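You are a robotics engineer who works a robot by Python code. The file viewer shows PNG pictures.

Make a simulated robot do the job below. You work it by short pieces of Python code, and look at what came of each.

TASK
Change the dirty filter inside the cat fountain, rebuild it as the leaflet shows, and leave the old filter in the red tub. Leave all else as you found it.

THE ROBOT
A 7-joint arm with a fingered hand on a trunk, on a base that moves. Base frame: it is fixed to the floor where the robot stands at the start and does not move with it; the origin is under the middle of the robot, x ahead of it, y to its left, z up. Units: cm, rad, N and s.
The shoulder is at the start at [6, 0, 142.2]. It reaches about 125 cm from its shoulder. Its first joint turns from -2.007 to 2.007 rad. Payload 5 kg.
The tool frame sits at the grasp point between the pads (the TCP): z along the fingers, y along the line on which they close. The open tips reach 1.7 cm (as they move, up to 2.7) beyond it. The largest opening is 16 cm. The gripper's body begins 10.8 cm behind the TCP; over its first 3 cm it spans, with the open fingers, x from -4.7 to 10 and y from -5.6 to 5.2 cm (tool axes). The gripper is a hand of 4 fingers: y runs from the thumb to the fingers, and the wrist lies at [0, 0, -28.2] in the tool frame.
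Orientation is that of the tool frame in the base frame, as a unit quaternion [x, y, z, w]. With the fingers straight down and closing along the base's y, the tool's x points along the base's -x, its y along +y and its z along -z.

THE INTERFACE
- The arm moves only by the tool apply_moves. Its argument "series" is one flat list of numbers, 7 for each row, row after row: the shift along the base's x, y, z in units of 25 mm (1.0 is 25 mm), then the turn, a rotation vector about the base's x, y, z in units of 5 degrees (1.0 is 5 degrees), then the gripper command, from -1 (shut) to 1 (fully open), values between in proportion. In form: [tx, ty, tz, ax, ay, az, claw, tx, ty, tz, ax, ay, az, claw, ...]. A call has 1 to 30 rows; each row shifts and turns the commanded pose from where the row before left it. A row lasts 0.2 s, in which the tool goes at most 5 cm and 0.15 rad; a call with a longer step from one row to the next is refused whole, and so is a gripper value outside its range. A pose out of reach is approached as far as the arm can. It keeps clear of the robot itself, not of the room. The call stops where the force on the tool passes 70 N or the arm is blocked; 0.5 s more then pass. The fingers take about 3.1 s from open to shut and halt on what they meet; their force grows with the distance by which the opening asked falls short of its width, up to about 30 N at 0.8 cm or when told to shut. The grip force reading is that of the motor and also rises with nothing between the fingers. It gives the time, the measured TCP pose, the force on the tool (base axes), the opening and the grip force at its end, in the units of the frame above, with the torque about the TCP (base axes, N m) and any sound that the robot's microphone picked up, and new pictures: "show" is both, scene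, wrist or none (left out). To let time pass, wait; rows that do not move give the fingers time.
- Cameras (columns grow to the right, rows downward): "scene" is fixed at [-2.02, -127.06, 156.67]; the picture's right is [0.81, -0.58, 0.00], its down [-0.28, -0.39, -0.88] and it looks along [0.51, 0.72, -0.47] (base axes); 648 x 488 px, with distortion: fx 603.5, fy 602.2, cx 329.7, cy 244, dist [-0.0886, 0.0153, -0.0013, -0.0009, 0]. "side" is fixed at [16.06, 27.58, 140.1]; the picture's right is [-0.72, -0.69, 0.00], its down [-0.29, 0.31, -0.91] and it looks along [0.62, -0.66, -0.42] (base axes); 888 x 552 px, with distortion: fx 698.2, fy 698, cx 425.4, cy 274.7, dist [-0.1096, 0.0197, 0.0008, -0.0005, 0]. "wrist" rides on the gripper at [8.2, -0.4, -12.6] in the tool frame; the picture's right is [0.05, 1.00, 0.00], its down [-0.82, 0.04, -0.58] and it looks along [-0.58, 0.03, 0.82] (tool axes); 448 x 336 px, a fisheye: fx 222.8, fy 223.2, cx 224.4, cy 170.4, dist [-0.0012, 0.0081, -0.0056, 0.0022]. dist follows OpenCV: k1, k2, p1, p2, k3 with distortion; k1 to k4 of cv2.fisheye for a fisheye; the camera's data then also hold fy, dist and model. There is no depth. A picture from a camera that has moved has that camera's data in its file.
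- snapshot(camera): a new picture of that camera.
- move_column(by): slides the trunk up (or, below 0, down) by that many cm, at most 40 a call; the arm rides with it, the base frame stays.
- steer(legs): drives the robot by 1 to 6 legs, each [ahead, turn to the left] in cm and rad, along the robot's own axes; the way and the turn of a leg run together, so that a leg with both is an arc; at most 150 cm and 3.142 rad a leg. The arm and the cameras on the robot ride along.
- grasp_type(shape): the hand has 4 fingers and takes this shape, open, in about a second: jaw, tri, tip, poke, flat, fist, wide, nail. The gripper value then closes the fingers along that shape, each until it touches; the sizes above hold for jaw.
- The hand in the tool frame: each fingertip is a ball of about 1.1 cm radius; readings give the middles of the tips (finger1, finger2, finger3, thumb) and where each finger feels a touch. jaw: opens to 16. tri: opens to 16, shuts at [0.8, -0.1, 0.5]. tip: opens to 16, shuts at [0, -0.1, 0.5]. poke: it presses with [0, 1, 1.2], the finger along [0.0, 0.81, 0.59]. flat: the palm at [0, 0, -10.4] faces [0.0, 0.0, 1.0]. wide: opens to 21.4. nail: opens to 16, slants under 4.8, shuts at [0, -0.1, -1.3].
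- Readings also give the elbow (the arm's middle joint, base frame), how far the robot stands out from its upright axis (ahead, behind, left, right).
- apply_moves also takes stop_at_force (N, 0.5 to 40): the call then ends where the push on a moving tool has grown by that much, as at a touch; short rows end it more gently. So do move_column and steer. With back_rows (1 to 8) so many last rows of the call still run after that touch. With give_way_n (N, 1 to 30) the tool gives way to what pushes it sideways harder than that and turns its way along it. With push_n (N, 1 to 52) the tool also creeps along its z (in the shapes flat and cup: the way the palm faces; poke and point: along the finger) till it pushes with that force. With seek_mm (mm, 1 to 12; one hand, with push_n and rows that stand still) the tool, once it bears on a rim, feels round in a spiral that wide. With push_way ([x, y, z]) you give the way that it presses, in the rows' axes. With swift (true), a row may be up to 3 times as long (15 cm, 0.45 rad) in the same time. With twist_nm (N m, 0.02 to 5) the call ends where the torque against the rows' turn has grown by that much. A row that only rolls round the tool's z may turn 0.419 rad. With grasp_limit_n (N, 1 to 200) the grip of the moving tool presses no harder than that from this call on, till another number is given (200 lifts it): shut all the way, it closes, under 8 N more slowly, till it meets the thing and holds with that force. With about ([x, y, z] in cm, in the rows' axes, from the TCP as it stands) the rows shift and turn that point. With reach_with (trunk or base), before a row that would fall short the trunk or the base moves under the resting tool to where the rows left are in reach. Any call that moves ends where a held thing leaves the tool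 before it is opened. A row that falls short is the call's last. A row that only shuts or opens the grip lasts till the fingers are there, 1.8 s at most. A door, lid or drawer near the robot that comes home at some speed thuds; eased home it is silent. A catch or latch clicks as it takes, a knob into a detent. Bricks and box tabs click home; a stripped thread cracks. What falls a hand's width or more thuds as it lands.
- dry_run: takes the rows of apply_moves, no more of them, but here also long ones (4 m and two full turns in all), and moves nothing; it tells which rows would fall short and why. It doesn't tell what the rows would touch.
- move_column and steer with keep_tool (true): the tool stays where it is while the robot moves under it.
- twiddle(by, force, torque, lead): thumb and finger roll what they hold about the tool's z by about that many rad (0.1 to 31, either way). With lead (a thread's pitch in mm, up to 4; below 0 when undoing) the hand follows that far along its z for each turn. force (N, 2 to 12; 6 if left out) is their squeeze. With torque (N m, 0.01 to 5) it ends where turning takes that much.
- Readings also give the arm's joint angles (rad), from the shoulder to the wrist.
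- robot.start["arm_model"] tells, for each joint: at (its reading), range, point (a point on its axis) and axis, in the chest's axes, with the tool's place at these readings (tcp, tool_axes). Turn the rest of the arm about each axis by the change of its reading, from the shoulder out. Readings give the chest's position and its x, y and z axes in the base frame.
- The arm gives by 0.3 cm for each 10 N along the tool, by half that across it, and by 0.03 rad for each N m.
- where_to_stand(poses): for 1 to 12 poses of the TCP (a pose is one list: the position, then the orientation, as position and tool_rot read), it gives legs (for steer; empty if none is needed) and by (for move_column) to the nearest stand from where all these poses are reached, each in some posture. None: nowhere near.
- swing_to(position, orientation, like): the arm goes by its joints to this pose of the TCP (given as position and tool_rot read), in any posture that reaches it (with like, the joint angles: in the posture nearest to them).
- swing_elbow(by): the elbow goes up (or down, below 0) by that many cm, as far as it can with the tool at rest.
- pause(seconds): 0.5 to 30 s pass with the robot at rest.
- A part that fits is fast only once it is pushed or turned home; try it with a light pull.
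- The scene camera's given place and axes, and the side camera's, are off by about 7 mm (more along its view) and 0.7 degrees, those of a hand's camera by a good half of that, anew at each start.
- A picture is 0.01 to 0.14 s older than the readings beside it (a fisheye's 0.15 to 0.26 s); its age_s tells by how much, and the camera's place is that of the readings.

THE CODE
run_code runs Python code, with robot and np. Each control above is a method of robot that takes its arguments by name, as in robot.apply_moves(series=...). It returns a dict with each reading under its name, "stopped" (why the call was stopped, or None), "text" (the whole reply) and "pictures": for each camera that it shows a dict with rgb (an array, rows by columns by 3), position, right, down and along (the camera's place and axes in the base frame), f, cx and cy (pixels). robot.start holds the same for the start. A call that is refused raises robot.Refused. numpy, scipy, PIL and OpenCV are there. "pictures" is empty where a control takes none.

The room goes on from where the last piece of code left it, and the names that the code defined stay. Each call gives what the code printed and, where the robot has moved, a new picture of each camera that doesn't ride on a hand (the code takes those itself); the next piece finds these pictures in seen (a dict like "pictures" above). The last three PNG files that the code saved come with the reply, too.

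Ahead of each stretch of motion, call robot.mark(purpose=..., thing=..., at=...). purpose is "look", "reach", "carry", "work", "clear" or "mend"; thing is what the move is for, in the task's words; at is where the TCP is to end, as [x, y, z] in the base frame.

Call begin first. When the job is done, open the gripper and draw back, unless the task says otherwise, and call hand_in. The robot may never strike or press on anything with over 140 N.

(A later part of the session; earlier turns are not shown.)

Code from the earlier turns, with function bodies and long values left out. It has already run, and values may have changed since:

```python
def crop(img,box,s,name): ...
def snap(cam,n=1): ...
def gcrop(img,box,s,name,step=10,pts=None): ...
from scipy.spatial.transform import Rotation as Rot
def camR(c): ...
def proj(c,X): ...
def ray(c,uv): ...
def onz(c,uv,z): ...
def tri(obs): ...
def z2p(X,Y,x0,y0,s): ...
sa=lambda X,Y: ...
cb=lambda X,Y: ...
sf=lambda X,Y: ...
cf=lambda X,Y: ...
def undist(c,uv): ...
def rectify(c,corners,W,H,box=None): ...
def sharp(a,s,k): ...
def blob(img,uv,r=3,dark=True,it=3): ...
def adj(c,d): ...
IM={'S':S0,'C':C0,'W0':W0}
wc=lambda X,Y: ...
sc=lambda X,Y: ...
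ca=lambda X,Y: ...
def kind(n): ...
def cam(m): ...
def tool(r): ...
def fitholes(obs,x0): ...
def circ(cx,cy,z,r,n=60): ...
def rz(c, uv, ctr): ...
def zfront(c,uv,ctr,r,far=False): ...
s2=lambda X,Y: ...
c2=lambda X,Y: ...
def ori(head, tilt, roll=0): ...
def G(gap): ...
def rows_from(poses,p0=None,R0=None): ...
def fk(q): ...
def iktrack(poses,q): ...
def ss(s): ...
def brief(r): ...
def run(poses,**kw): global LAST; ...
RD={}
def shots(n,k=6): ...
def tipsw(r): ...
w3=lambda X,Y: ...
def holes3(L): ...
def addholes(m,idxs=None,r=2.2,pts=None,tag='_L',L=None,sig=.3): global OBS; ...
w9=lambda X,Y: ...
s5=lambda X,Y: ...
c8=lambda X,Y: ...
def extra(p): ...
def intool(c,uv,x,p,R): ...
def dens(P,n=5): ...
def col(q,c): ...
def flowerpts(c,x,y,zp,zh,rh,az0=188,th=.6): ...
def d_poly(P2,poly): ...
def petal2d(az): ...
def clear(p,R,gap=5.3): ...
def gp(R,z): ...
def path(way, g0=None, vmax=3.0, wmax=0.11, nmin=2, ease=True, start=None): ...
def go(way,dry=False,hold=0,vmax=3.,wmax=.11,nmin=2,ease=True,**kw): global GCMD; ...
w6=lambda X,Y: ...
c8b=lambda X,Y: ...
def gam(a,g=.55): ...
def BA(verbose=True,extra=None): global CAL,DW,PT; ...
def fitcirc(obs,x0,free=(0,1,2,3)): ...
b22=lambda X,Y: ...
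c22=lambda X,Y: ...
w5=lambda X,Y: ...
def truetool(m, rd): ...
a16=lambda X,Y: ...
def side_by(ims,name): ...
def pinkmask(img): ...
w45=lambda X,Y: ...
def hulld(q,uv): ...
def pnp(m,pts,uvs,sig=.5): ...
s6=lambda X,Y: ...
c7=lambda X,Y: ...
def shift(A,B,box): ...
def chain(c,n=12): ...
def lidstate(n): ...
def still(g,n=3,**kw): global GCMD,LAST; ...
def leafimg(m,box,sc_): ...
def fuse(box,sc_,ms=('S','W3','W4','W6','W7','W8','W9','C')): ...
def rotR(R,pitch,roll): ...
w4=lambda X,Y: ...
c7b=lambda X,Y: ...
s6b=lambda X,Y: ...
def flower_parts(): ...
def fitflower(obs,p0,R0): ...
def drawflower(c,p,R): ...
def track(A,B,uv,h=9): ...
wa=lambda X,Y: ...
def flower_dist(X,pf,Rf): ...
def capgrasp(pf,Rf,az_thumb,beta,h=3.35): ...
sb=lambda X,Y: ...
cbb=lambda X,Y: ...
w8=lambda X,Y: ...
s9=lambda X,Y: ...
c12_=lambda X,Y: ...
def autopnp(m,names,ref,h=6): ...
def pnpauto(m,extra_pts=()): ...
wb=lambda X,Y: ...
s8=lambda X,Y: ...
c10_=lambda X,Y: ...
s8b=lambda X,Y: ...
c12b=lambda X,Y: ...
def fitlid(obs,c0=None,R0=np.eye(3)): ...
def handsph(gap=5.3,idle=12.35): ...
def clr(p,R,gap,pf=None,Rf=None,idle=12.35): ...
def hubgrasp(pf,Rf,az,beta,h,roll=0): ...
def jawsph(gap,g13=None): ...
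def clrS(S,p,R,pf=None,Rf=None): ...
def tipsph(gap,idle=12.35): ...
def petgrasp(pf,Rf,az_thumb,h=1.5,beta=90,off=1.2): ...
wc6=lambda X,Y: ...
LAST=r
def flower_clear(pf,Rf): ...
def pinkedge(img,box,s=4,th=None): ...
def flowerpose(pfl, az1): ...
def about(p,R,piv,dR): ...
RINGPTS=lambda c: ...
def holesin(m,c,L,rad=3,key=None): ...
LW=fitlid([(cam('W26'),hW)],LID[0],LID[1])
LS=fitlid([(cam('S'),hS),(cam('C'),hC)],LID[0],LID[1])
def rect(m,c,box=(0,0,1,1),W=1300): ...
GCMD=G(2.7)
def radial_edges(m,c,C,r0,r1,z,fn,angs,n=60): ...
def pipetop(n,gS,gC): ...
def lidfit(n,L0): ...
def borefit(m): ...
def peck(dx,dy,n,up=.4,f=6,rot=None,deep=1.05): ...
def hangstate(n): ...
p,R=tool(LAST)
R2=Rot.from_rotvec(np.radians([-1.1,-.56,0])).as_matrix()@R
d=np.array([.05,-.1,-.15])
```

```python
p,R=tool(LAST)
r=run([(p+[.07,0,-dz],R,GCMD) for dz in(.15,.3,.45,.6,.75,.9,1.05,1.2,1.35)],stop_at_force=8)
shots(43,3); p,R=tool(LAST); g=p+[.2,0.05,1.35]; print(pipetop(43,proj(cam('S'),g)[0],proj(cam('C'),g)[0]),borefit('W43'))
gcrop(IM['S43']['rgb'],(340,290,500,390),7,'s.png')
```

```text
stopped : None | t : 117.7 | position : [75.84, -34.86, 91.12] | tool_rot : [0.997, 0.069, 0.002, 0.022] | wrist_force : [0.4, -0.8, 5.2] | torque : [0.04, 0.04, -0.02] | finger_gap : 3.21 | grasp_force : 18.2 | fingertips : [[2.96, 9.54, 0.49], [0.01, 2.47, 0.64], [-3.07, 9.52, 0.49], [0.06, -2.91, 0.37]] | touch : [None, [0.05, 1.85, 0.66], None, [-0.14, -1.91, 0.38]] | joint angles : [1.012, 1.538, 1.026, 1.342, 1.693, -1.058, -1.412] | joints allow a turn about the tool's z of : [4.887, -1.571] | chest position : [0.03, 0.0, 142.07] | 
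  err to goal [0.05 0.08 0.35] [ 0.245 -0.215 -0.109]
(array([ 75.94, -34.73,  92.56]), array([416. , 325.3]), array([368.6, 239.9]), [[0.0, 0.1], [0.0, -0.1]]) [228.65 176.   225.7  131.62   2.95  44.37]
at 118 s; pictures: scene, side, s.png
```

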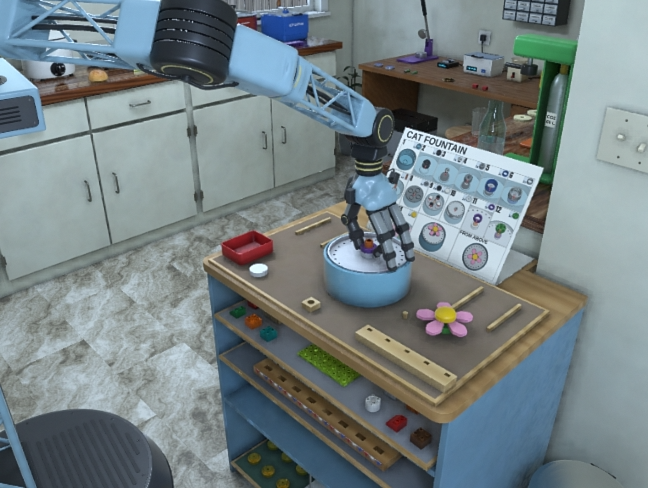

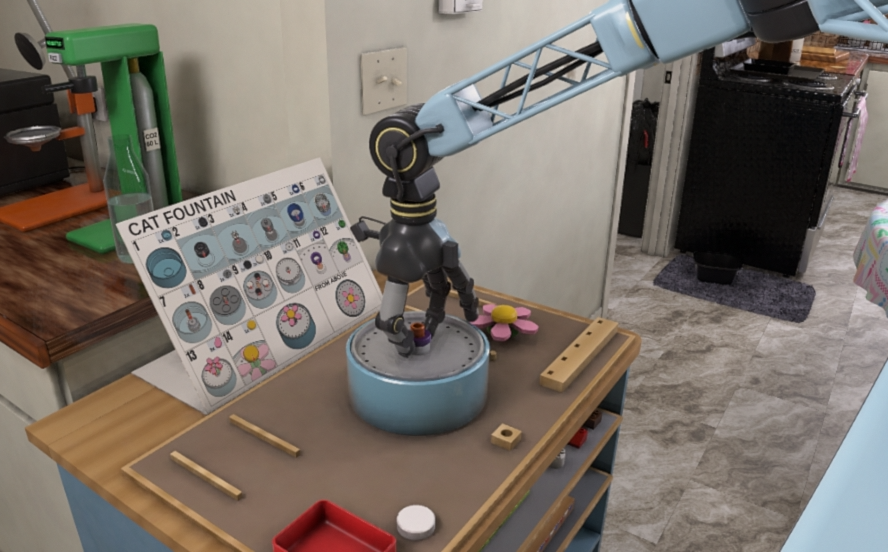

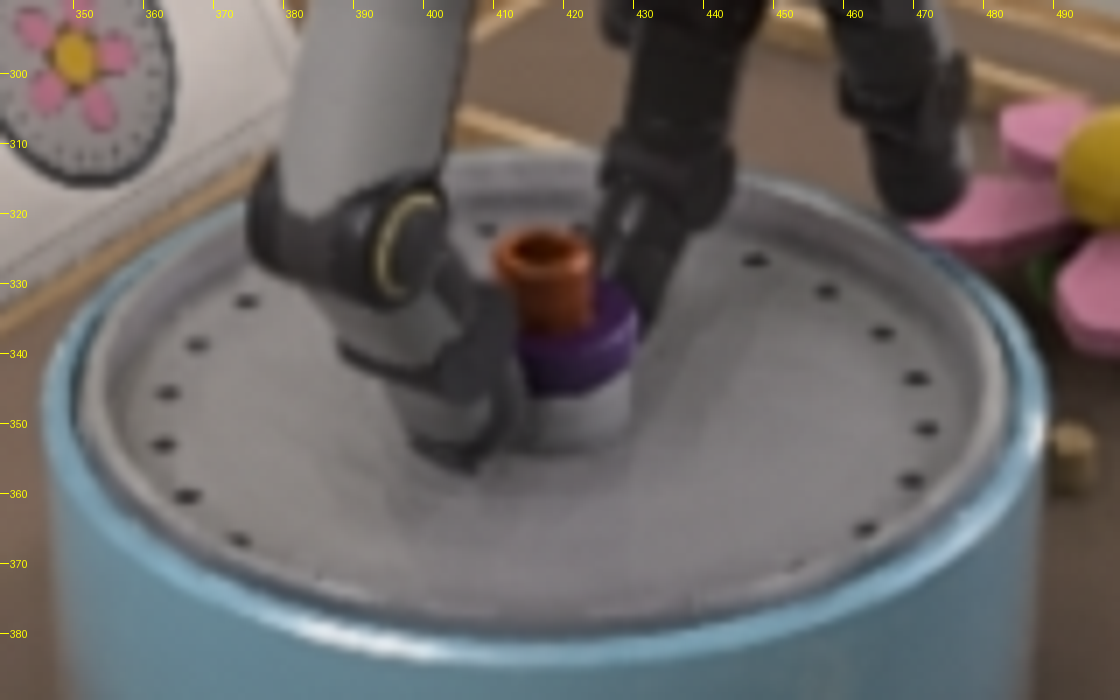

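```python
p,R=tool(LAST)
uu=np.array([np.sin(np.radians(8)),-np.cos(np.radians(8)),0])
def rollR(a): return ori(8,90)@Rot.from_rotvec([-np.radians(a),0,0]).as_matrix()
def bythumb(T,R,gap): return T-R@np.array([0,-(gap/2+1.25),.4])
A=np.array([75.87,-34.95,0])
Tf=A-3.17*uu+[0,0,90.5]
robot.mark(purpose='reach',thing='purple ring',at=[float(v) for v in bythumb(Tf,rollR(32),3.3)])
r=run([(p+[0,0,.2],R,GCMD),(p+[0,0,.2],R,G(4.7))]); GCMD=G(4.7)
T0=Tf-.45*uu+[0,0,.25]
way=[(bythumb(T0+[0,0,.1],rollR(a),4.7),rollR(a),G(4.7)) for a in(12,22,32)]
ps=go(way,dry=True,vmax=1,wmax=.08)
LID=[np.array([75.8,-34.95,88.87]),np.eye(3)]
for q,Q,g in ps: print(q.round(2),clrS(tipsph(4.7),q,Q))
r=go(way,vmax=1,wmax=.08,hold=2)
shots(44,4)
gcrop(gam(IM['W44']['rgb'],.7),(130,90,320,220),6,'w.png')
gcrop(IM['S44']['rgb'],(370,290,460,370),12,'s.png')
gcrop(IM['C44']['rgb'],(335,215,405,275),14,'c.png')
```

```text
stopped : None | t : 119.6 | position : [75.71, -34.81, 91.06] | tool_rot : [0.997, 0.069, 0.001, 0.022] | wrist_force : [-0.2, -0.1, -1.0] | torque : [0.03, 0.01, 0.0] | finger_gap : 4.81 | grasp_force : 0.0 | fingertips : [[2.96, 12.53, -1.4], [0.0, 3.38, 0.69], [-2.89, 12.28, -1.31], [-0.04, -3.63, 0.48]] | joint angles : [1.012, 1.538, 1.025, 1.344, 1.691, -1.058, -1.408] | joints allow a turn about the tool's z of : [4.887, -1.571] | chest position : [0.05, -0.01, 142.06] | 
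  err to goal [-0.13  0.05 -0.26] [-0.008  0.114 -0.003]
9 every row is in reach
[ 75.76 -34.81  91.3 ] {'bowl': 3.55, 'lid': 0.21, 'ring': 0.34, 'pipe': 1.16}
[ 75.81 -34.8   91.62] {'bowl': 4.31, 'lid': 0.35, 'ring': 0.38, 'pipe': 1.12}
[ 75.84 -34.78  91.93] {'bowl': 4.6, 'lid': 0.46, 'ring': 0.47, 'pipe': 1.08}
[ 75.84 -34.72  92.2 ] {'bowl': 4.41, 'lid': 0.51, 'ring': 0.45, 'pipe': 1.05}
[ 75.82 -34.6   92.43] {'bowl': 4.13, 'lid': 0.52, 'ring': 0.46, 'pipe': 1.07}
[ 75.8  -34.48  92.64] {'bowl': 3.84, 'lid': 0.55, 'ring': 0.47, 'pipe': 1.07}
[ 75.79 -34.37  92.83] {'bowl': 3.56, 'lid': 0.58, 'ring': 0.47, 'pipe': 1.07}
[ 75.77 -34.26  92.99] {'bowl': 3.32, 'lid': 0.62, 'ring': 0.47, 'pipe': 1.08}
[ 75.76 -34.18  93.1 ] {'bowl': 3.15, 'lid': 0.64, 'ring': 0.47, 'pipe': 1.08}
stopped : None | t : 121.9 | position : [75.76, -34.31, 93.06] | tool_rot : [0.959, 0.066, 0.02, 0.274] | wrist_force : [0.8, 0.1, -1.0] | mean force : [0.02, 0.13, 0.23] | torque : [-0.03, -0.02, 0.0] | finger_gap : 4.81 | grasp_force : 0.0 | fingertips : [[2.96, 12.53, -1.4], [0.0, 3.38, 0.69], [-3.0, 12.26, -1.17], [-0.04, -3.63, 0.48]] | joint angles : [0.817, 1.398, 0.796, 1.548, 1.265, -1.133, -0.822] | joints allow a turn about the tool's z of : [4.014, -2.094] | chest position : [0.05, -0.02, 142.06] | 
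  err to goal [-0.002 -0.131 -0.037] [ 0.117 -0.111 -0.09 ]
at 122 s; pictures: scene, side, w.png, s.png, c.png
```

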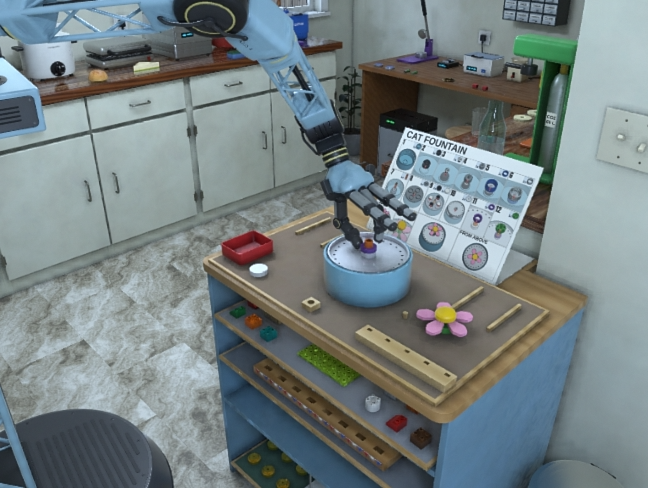

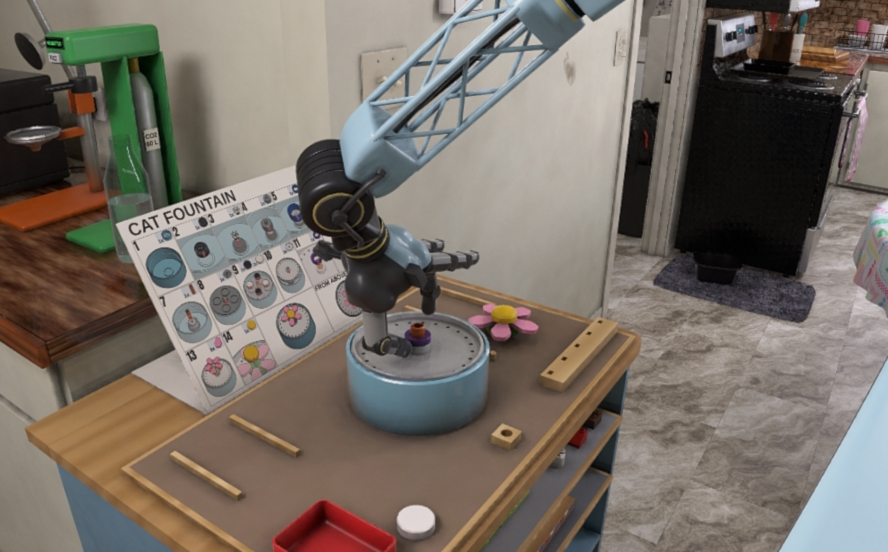

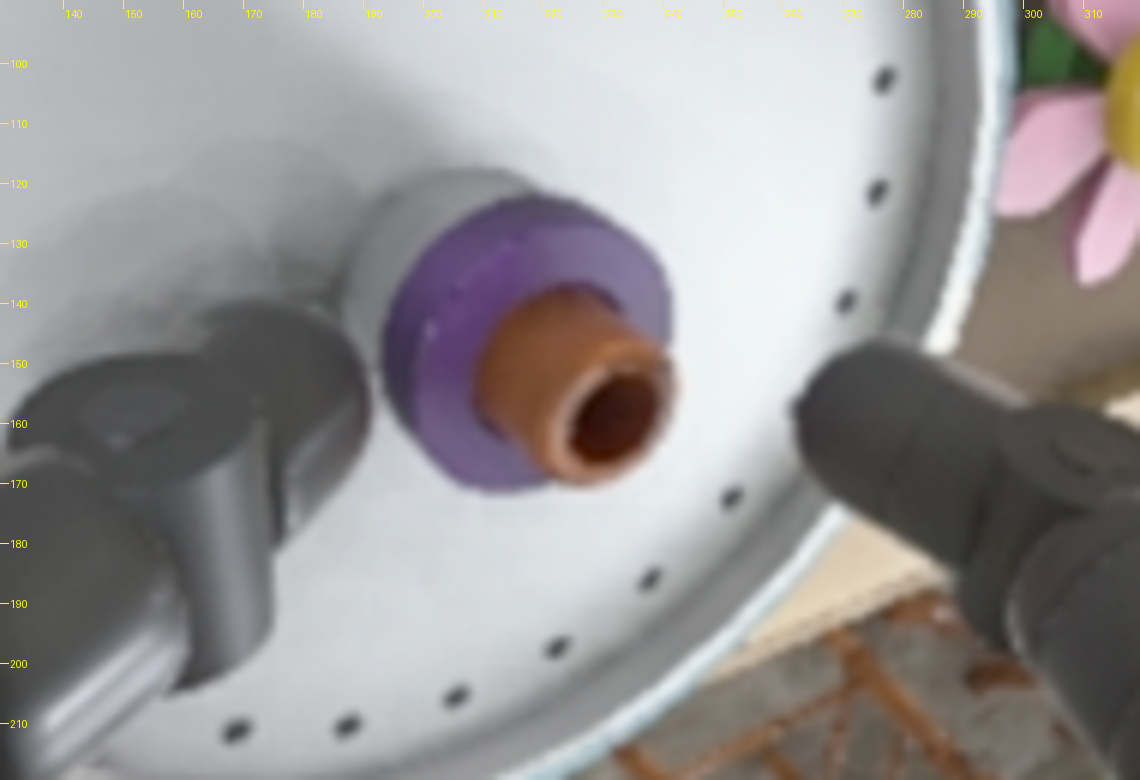

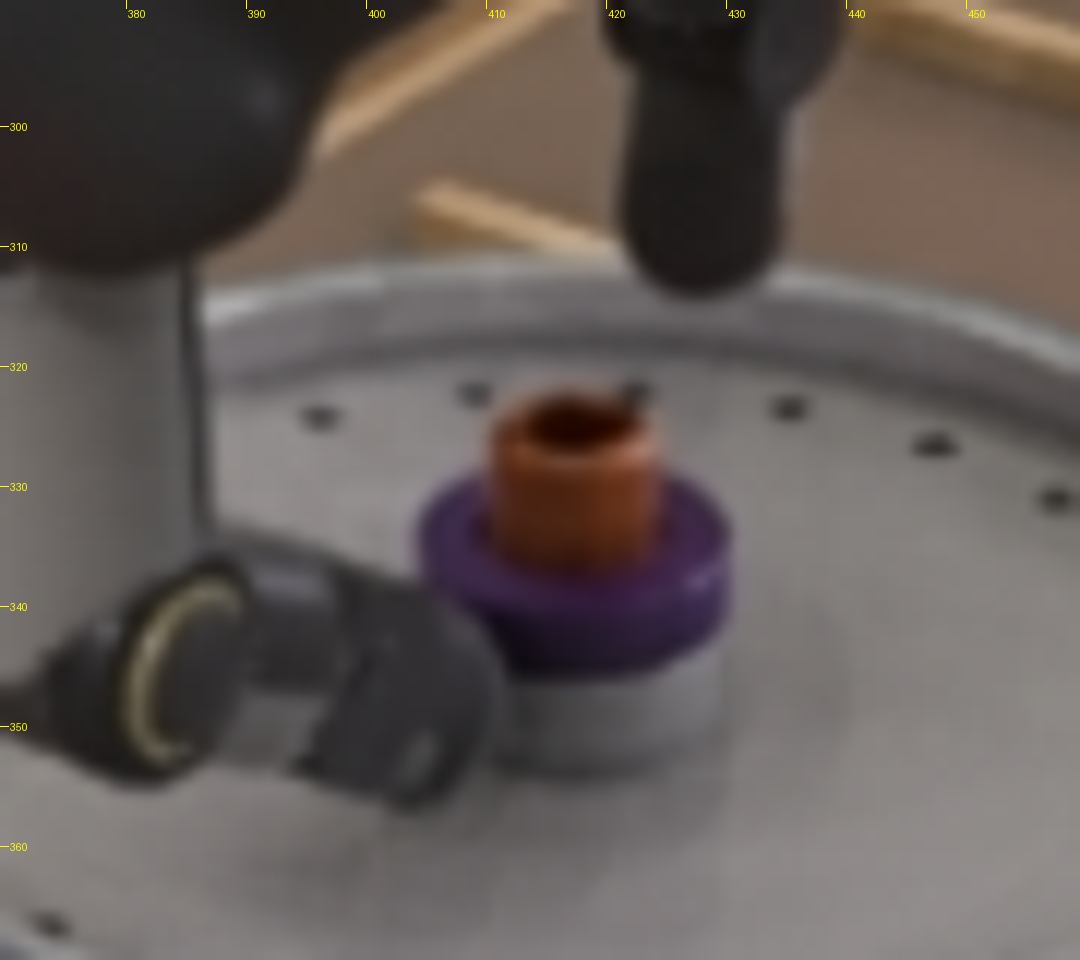

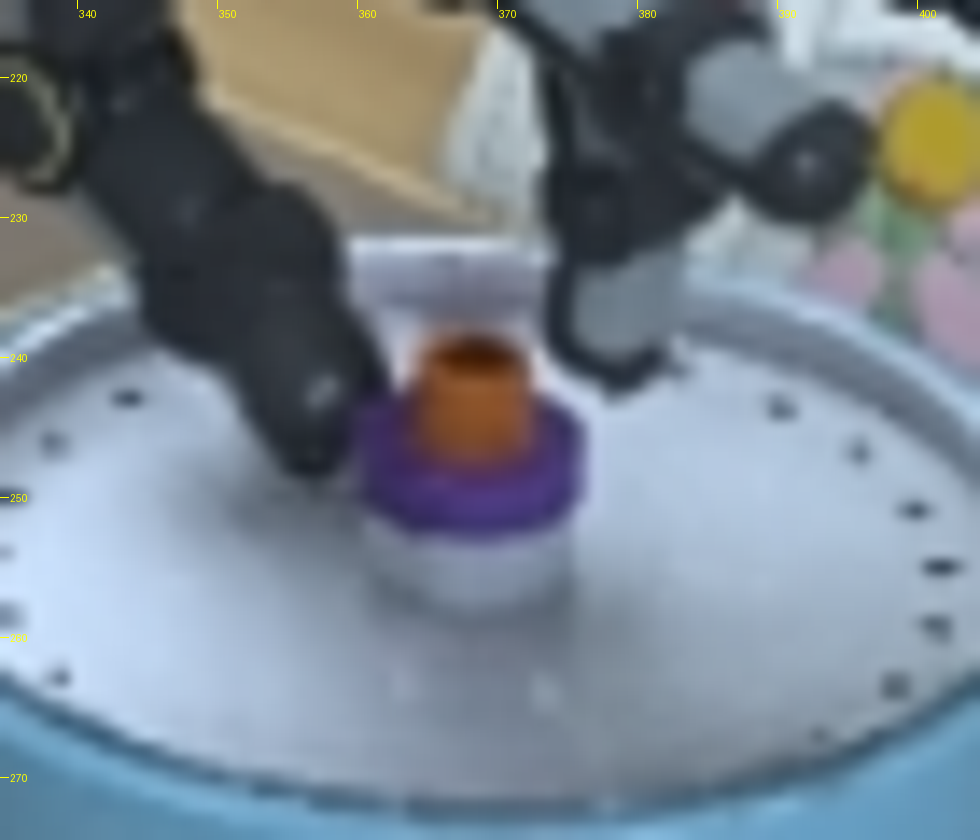

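```python
m='W44'; c=cam(m); L=LW[:2]; L=(L[0],np.eye(3))
for it in range(2):
    h=holesin(m,c,L,6); L=fitlid([(c,h)],L[0],L[1])
print(L[0],np.degrees(Rot.from_matrix(L[1]).as_rotvec()),len(h),L[2])
dz=L[0][2]-88.85
Z=lambda pts:[z2p(X,Y,130,90,6) for X,Y in pts]
rt=Z([(672,320),(660,260),(635,230),(450,475),(500,493),(545,486)]); rb=Z([(383,360),(400,290),(440,240),(500,200),(545,194)])
a,e=fitcirc([(c,rt)],[75.8,-34.95,91.2+dz,1.87],(0,1)); print(a,e)
b,e=fitcirc([(c,rb)],[75.8,-34.95,90.2+dz,1.87],(0,1)); print(b,e)
bo=Z([(620,370),(655,390),(650,435),(605,465),(572,450),(580,400)])
t,e=fitcirc([(c,bo)],[75.8,-34.95,92.65+dz,.6],(0,1)); print(t,e)
print(pipetop(44,(417.3,324.7),(368.2,239.6)))
p,R=tool(LAST); TH=p+R@np.array([-.0,-3.66,.42]); F2=p+R@np.array([0,3.42,.62]); print(TH,F2)
xx=np.cross(uu,[0,0,1])*-1
for nme,X,C in(('thumb',TH,b),('f2',F2,t)): print(nme,(X-C[:3])@uu,(X-C[:3])@xx,X[2]-C[2])
```

```text
[ 75.649 -34.822  89.069] [-0.201  0.097  0.184] 18 0.6405562186000964
[ 75.684 -34.825  91.419   1.87 ] [ 0.3  0.  -0.6  0.1 -0.3 -0.3]
[ 75.623 -34.91   90.419   1.87 ] [ 0.1 -0.1  0.2 -0.2  0.1]
[ 75.694 -34.799  92.869   0.6  ] [-0.6  0.  -0.7 -0.4 -0.2 -0.3]
(array([ 75.81, -34.84,  92.61]), array([417.3, 325.2]), array([368.5, 240. ]), [[-0.0, -0.1], [-0.0, 0.0]])
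[ 75.368 -31.451  90.769] [ 76.202 -37.511  94.341]
thumb -3.460204469986148 0.22846284432809238 0.35021121813839784
f2 2.756128983702006 0.12540569730814738 1.4716960912716104
at 122 s; pictures: none, as the robot has not moved
```

```python
p,R=tool(LAST)
Ab=np.array([75.66,-34.85,0]); Tfin=Ab-3.12*uu+[0,0,90.74]
T1=TH
ps=[]
for s,gp in((.35,4.3),(.7,3.9),(1,3.5),(1,3.5)):
    ps.append((bythumb(T1+(Tfin-.05*uu-T1)*s,R,gp),R,G(gp)))
q=bythumb(Tfin,R,3.25); ps+=[(q,R,G(3.5)),(q,R,G(2.6))]
robot.mark(purpose='work',thing='purple ring',at=[float(v) for v in q])
r=run(ps,grasp_limit_n=12); GCMD=G(2.6)
shots(45,4)
def three(n):
    gcrop(gam(IM['W%d'%n]['rgb'],.7),(150,100,300,200),7,'w.png')
    gcrop(IM['S%d'%n]['rgb'],(370,290,460,370),12,'s.png')
    gcrop(IM['C%d'%n]['rgb'],(335,215,405,275),14,'c.png')
three(45)
```

```text
stopped : None | t : 124.0 | position : [75.33, -33.89, 92.82] | tool_rot : [0.959, 0.065, 0.02, 0.275] | wrist_force : [0.6, 0.2, 2.2] | torque : [-0.05, -0.03, -0.01] | finger_gap : 2.76 | grasp_force : 4.6 | fingertips : [[3.03, 11.14, -0.36], [-0.02, 2.24, 0.52], [-3.04, 10.56, 0.06], [-0.03, -2.61, 0.3]] | touch : [None, [0.02, 1.55, 0.93], None, [-0.15, -1.68, 0.89]] | joint angles : [0.82, 1.405, 0.803, 1.557, 1.255, -1.141, -0.813] | joints allow a turn about the tool's z of : [4.014, -2.269] | chest position : [-0.06, -0.08, 141.96] | 
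  err to goal [-0.199  0.079  0.221] [-0.108 -0.039 -0.112]
at 124 s; pictures: scene, side, w.png, s.png, c.png
```

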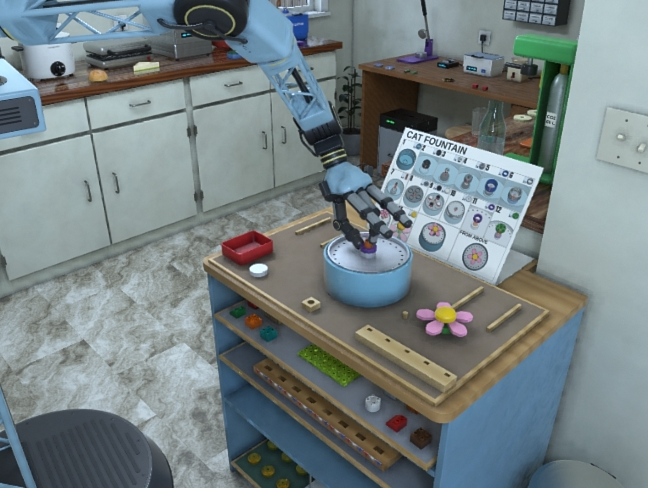

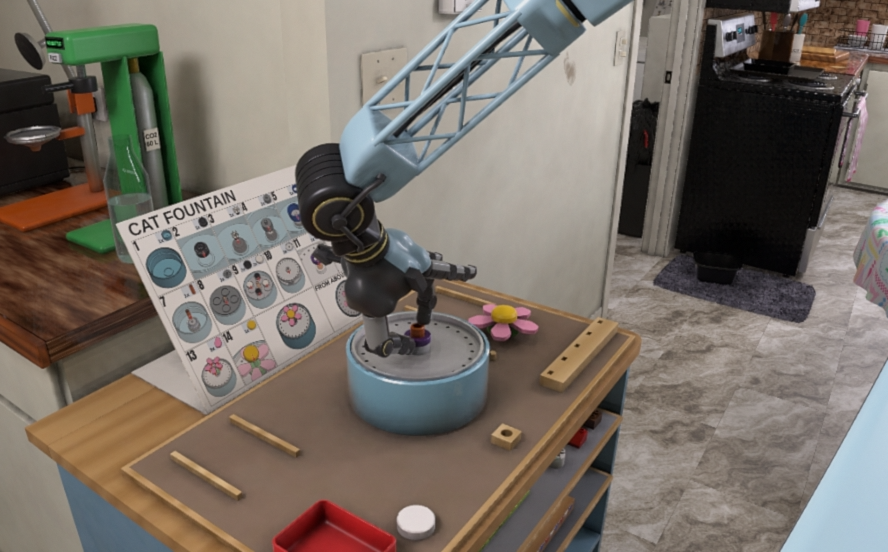

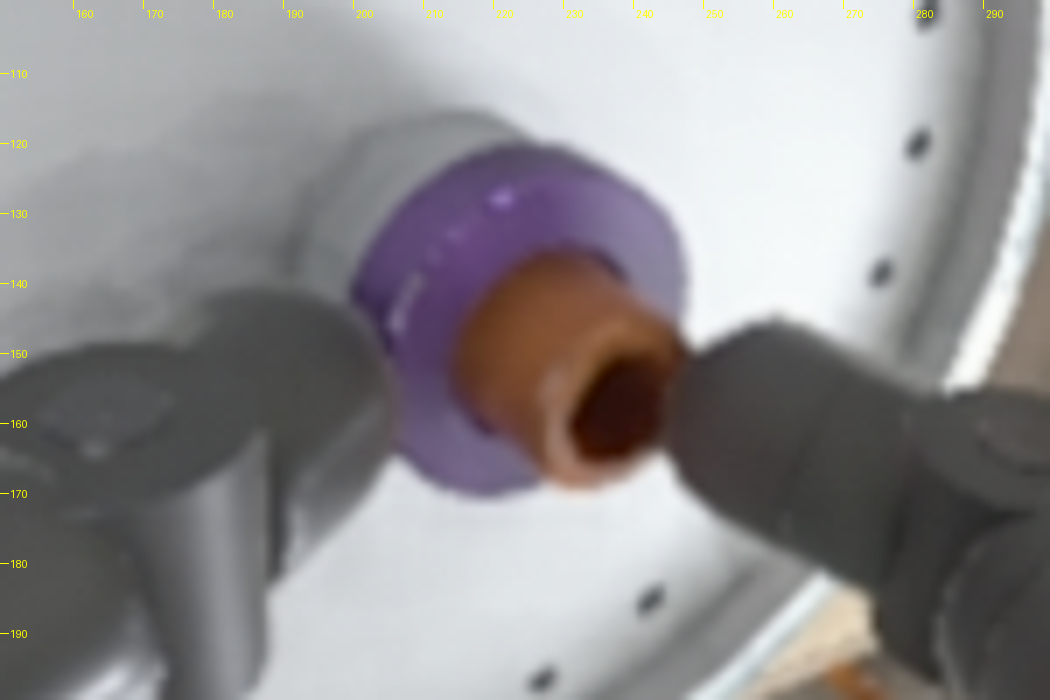

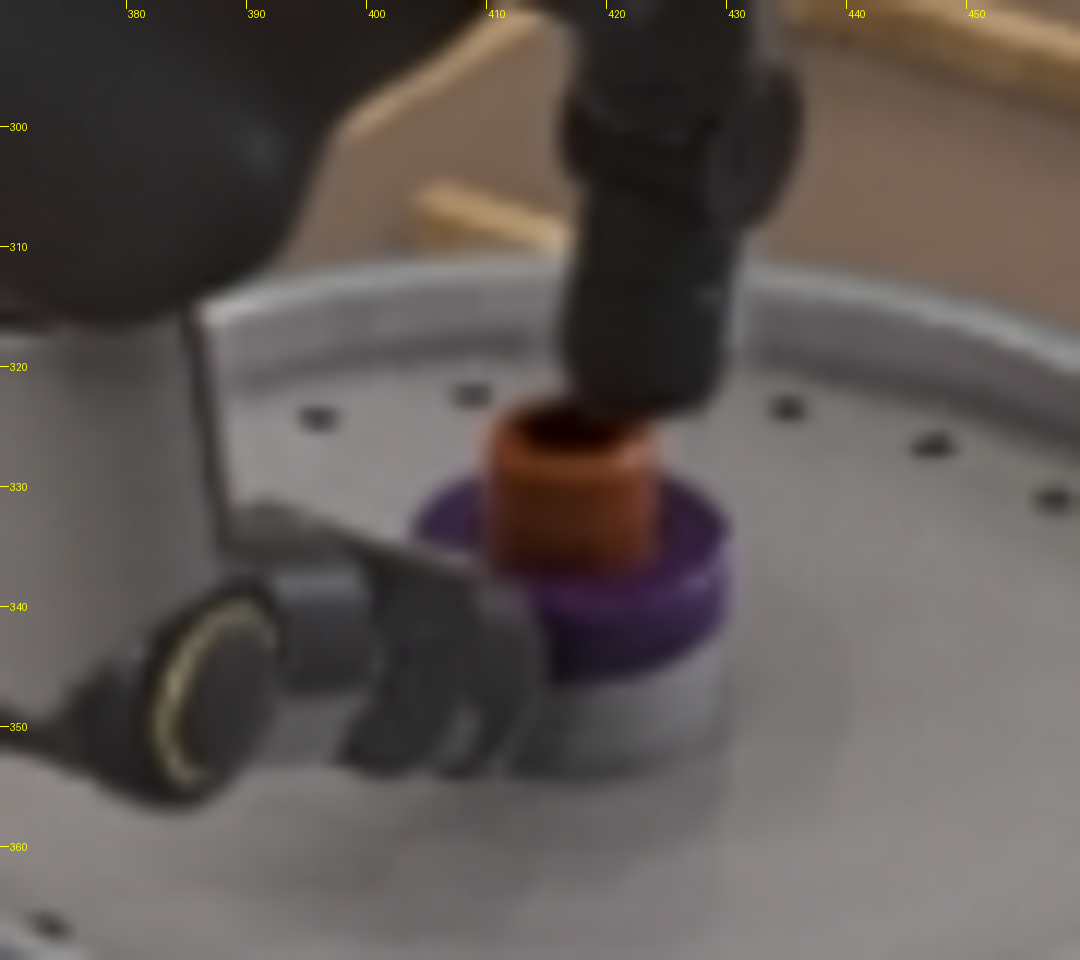

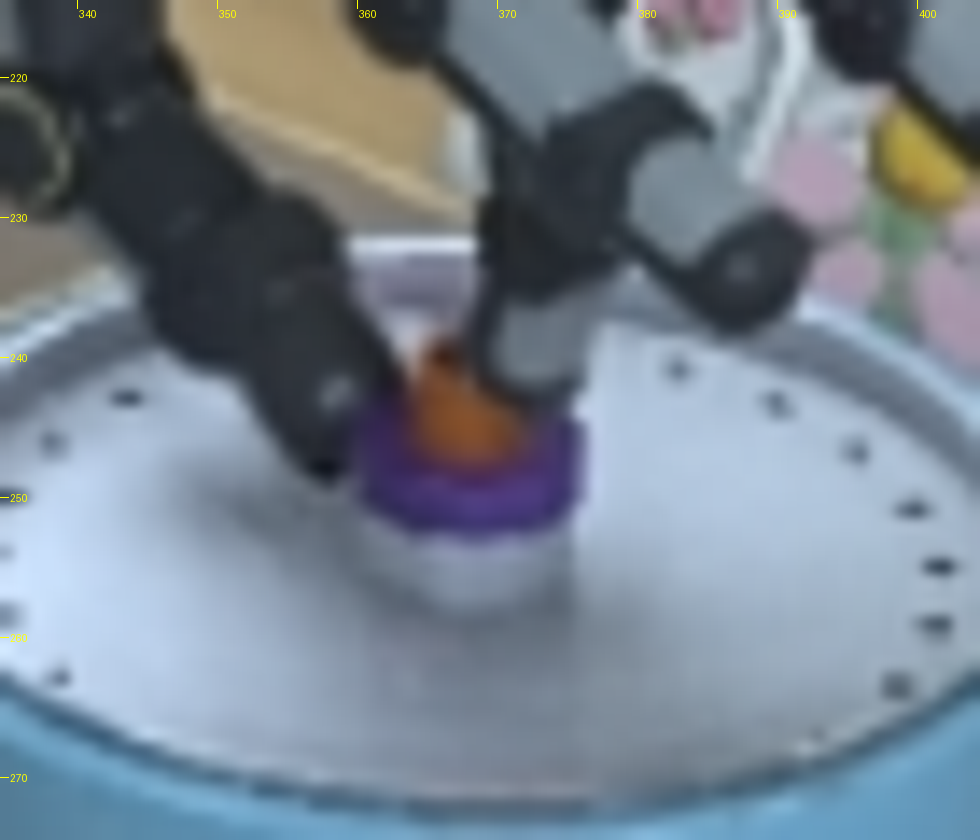

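```python
r=still(G(2.1),1,grasp_limit_n=20)
shots(46,4); three(46)
```

```text
stopped : None | t : 129.1 | position : [75.33, -33.87, 92.81] | tool_rot : [0.959, 0.066, 0.02, 0.274] | wrist_force : [0.4, -0.6, 1.0] | mean force : [-0.15, 0.04, 2.03] | torque : [-0.04, 0.01, 0.02] | finger_gap : 2.78 | grasp_force : 4.8 | fingertips : [[3.01, 11.55, -0.59], [-0.1, 2.3, 0.55], [-3.06, 11.64, -0.71], [-0.01, -2.56, 0.42]] | touch : [None, [-0.04, 1.48, 0.86], None, [-0.09, -1.7, 1.0]] | joint angles : [0.82, 1.405, 0.803, 1.557, 1.255, -1.141, -0.815] | joints allow a turn about the tool's z of : [4.014, -2.269] | chest position : [-0.06, -0.08, 141.96] |
at 131 s; pictures: scene, side, w.png, s.png, c.png
```

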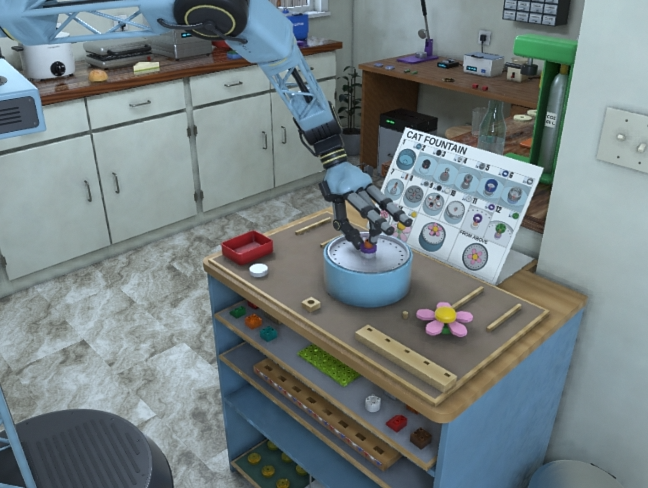

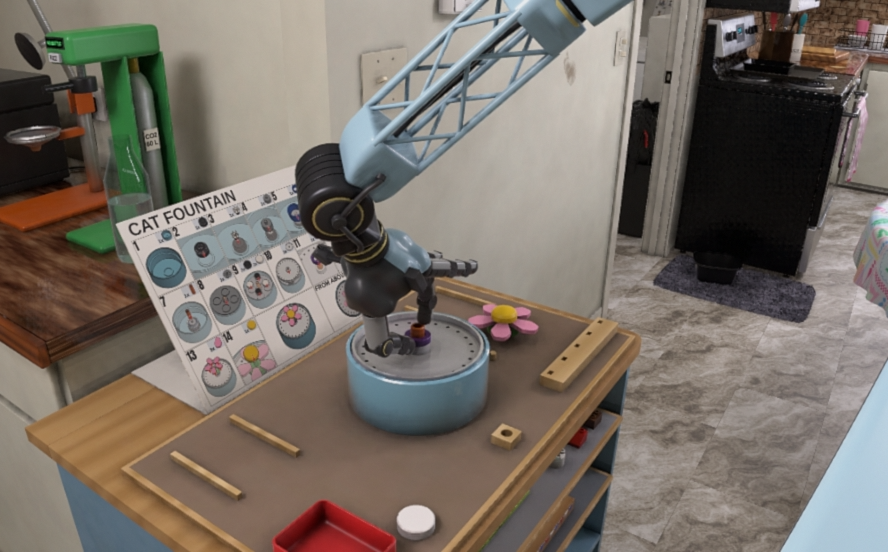

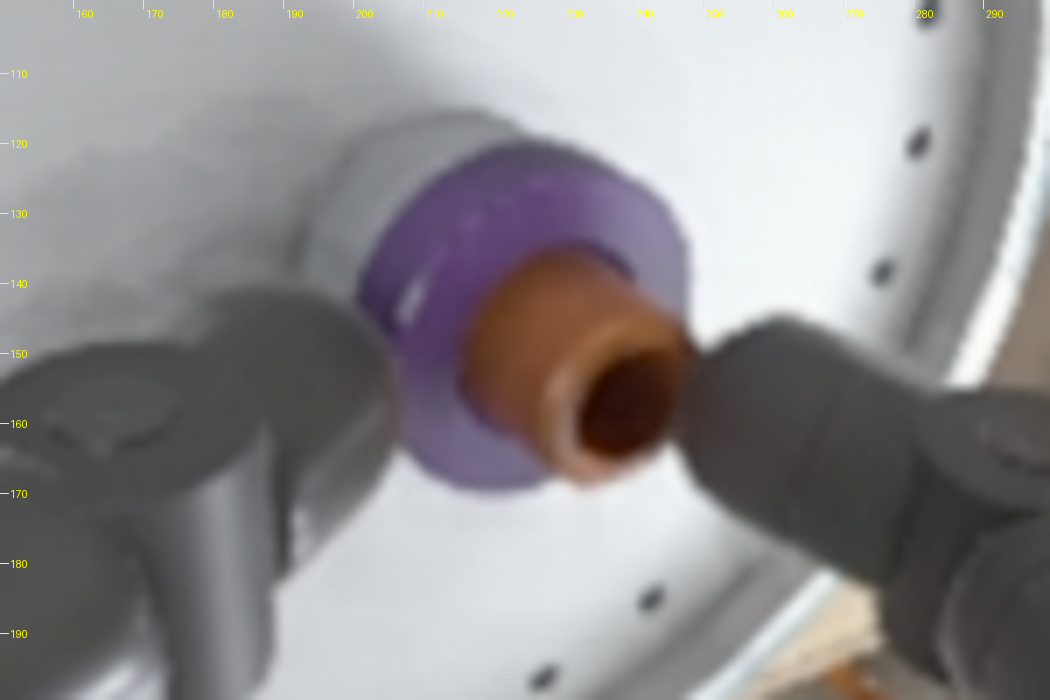

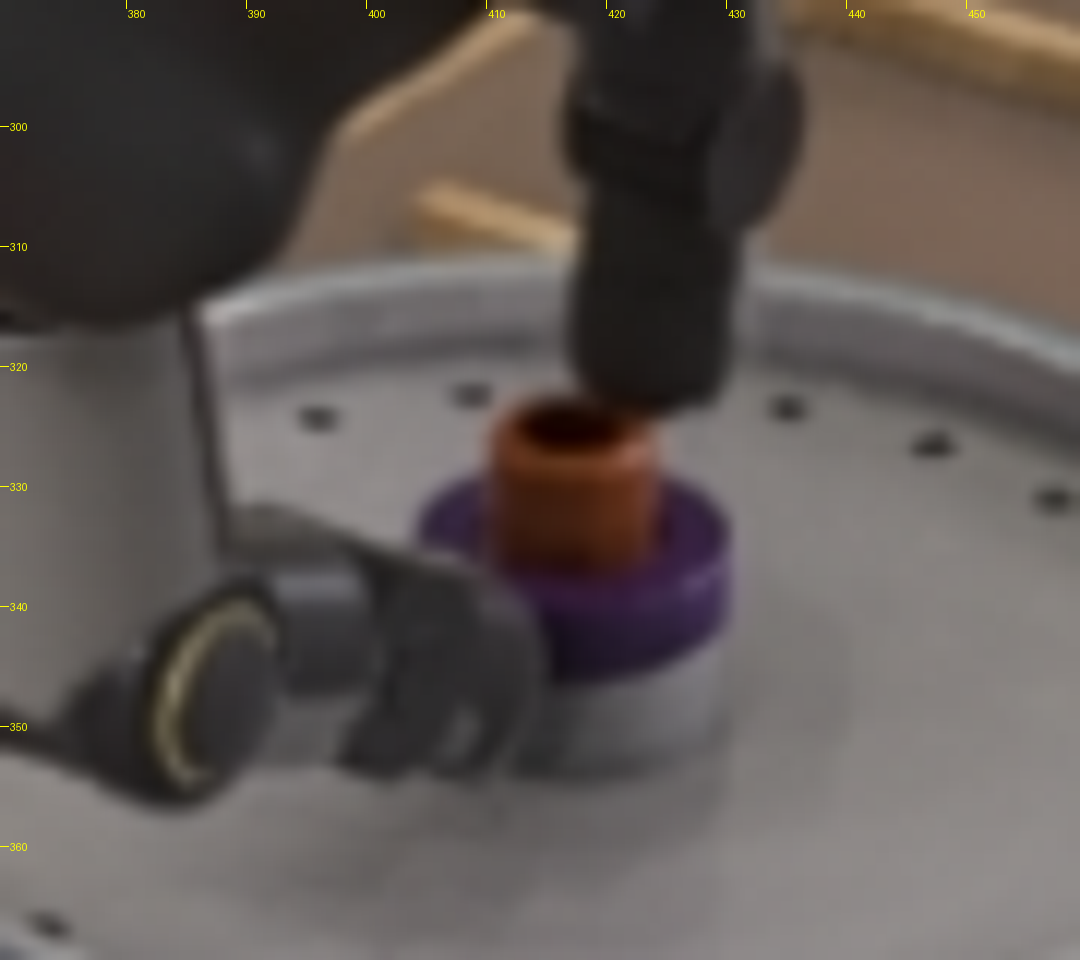

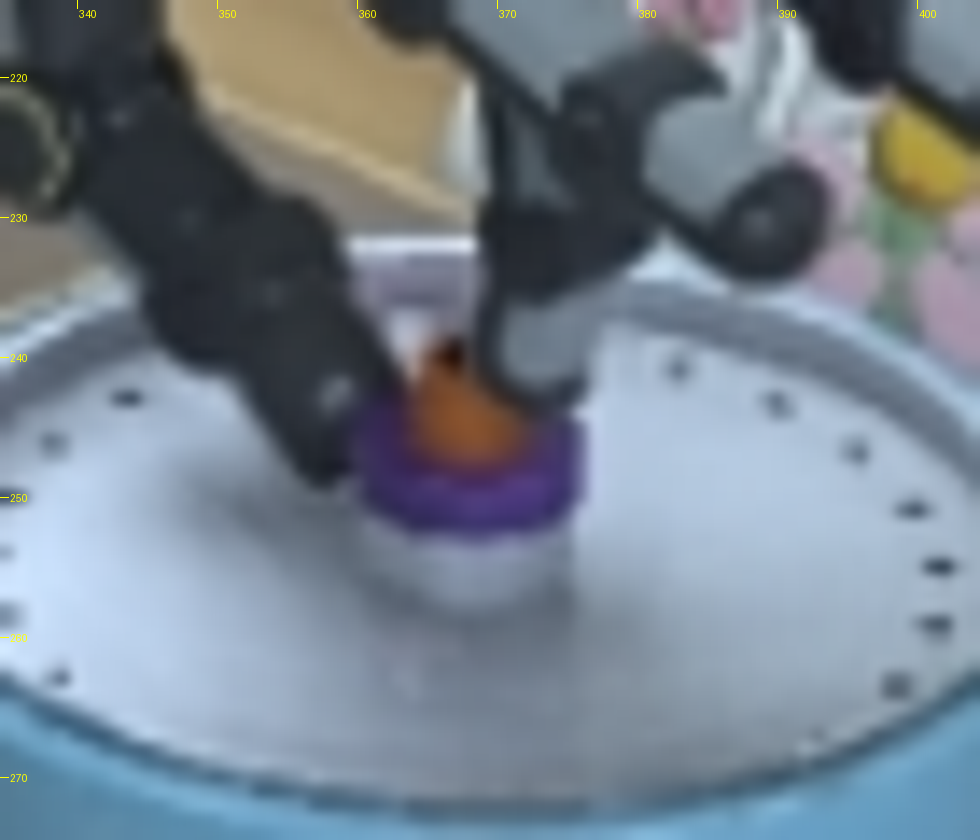

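```python
def relstate(m,bore_px,L0=None):
    c=cam(m); L=(np.array([75.7,-34.85,89.05]),np.eye(3)) if L0 is None else L0
    for it in range(2):
        h=holesin(m,c,L,6); L=fitlid([(c,h)],L[0],L[1])
    t=onz(c,bore_px,L[0][2]+3.77); print(m,'lid',L[0].round(2),np.degrees(Rot.from_matrix(L[1]).as_rotvec()).round(1),len(h),round(L[2],1),'pipe top',t.round(2))
    return L,t
L,t=relstate('W46',z2p(630,405,150,100,7))
p,R=tool(LAST); print(p+R@np.array(LAST['fingertips'][3]),p+R@np.array(LAST['fingertips'][1]))
fl=L[0][2]; Ab=np.r_[t[:2],0]
R2=rollR(26); Tfin=Ab-3.15*uu+[0,0,fl+1.6]; q=bythumb(Tfin,R2,3.35); print(q,p)
robot.mark(purpose='reach',thing='purple ring',at=[float(v) for v in q])
r=run([(p,R,G(3.9))]); GCMD=G(3.9)
r=go([(q,R2,G(3.9))],vmax=.5,wmax=.04,nmin=3,hold=2)
shots(47,4); three(47)
```

```text
W46 lid [ 75.88 -34.92  89.07] [0.2 0.1 0.3] 16 4.0 pipe top [ 75.92 -34.94  92.84]
[ 75.055 -31.938  91.101] [ 75.538 -36.106  93.558]
[ 75.825 -34.248  92.311] [ 75.33 -33.87  92.81]
stopped : None | t : 133.1 | position : [75.39, -33.89, 92.65] | tool_rot : [0.959, 0.066, 0.02, 0.274] | wrist_force : [0.0, 0.2, -0.3] | mean force : [0.05, -0.13, 1.04] | torque : [-0.01, -0.04, -0.02] | finger_gap : 3.88 | grasp_force : 0.0 | fingertips : [[2.93, 11.84, -0.91], [0.07, 2.98, 0.56], [-2.94, 12.1, -1.19], [-0.01, -3.21, 0.39]] | joint angles : [0.82, 1.405, 0.803, 1.555, 1.255, -1.141, -0.815] | joints allow a turn about the tool's z of : [4.014, -2.269] | chest position : [-0.04, -0.09, 141.95] | 
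  err to goal [ 0.06 -0.02 -0.16] [0. 0. 0.]
stopped : None | t : 134.4 | position : [75.98, -34.17, 92.32] | tool_rot : [0.972, 0.067, 0.015, 0.225] | wrist_force : [-0.7, 0.3, -0.3] | mean force : [-0.04, 0.23, -0.13] | torque : [0.01, -0.04, 0.01] | finger_gap : 3.88 | grasp_force : 0.0 | fingertips : [[2.98, 12.43, -1.53], [0.07, 2.98, 0.56], [-3.0, 11.72, -0.76], [-0.01, -3.21, 0.39]] | joint angles : [0.859, 1.417, 0.84, 1.515, 1.34, -1.089, -0.929] | joints allow a turn about the tool's z of : [4.014, -2.094] | chest position : [-0.03, -0.09, 141.96] | 
  err to goal [0.155 0.078 0.009] [-0.07   0.048 -0.127]
at 134 s; pictures: scene, side, w.png, s.png, c.png
```

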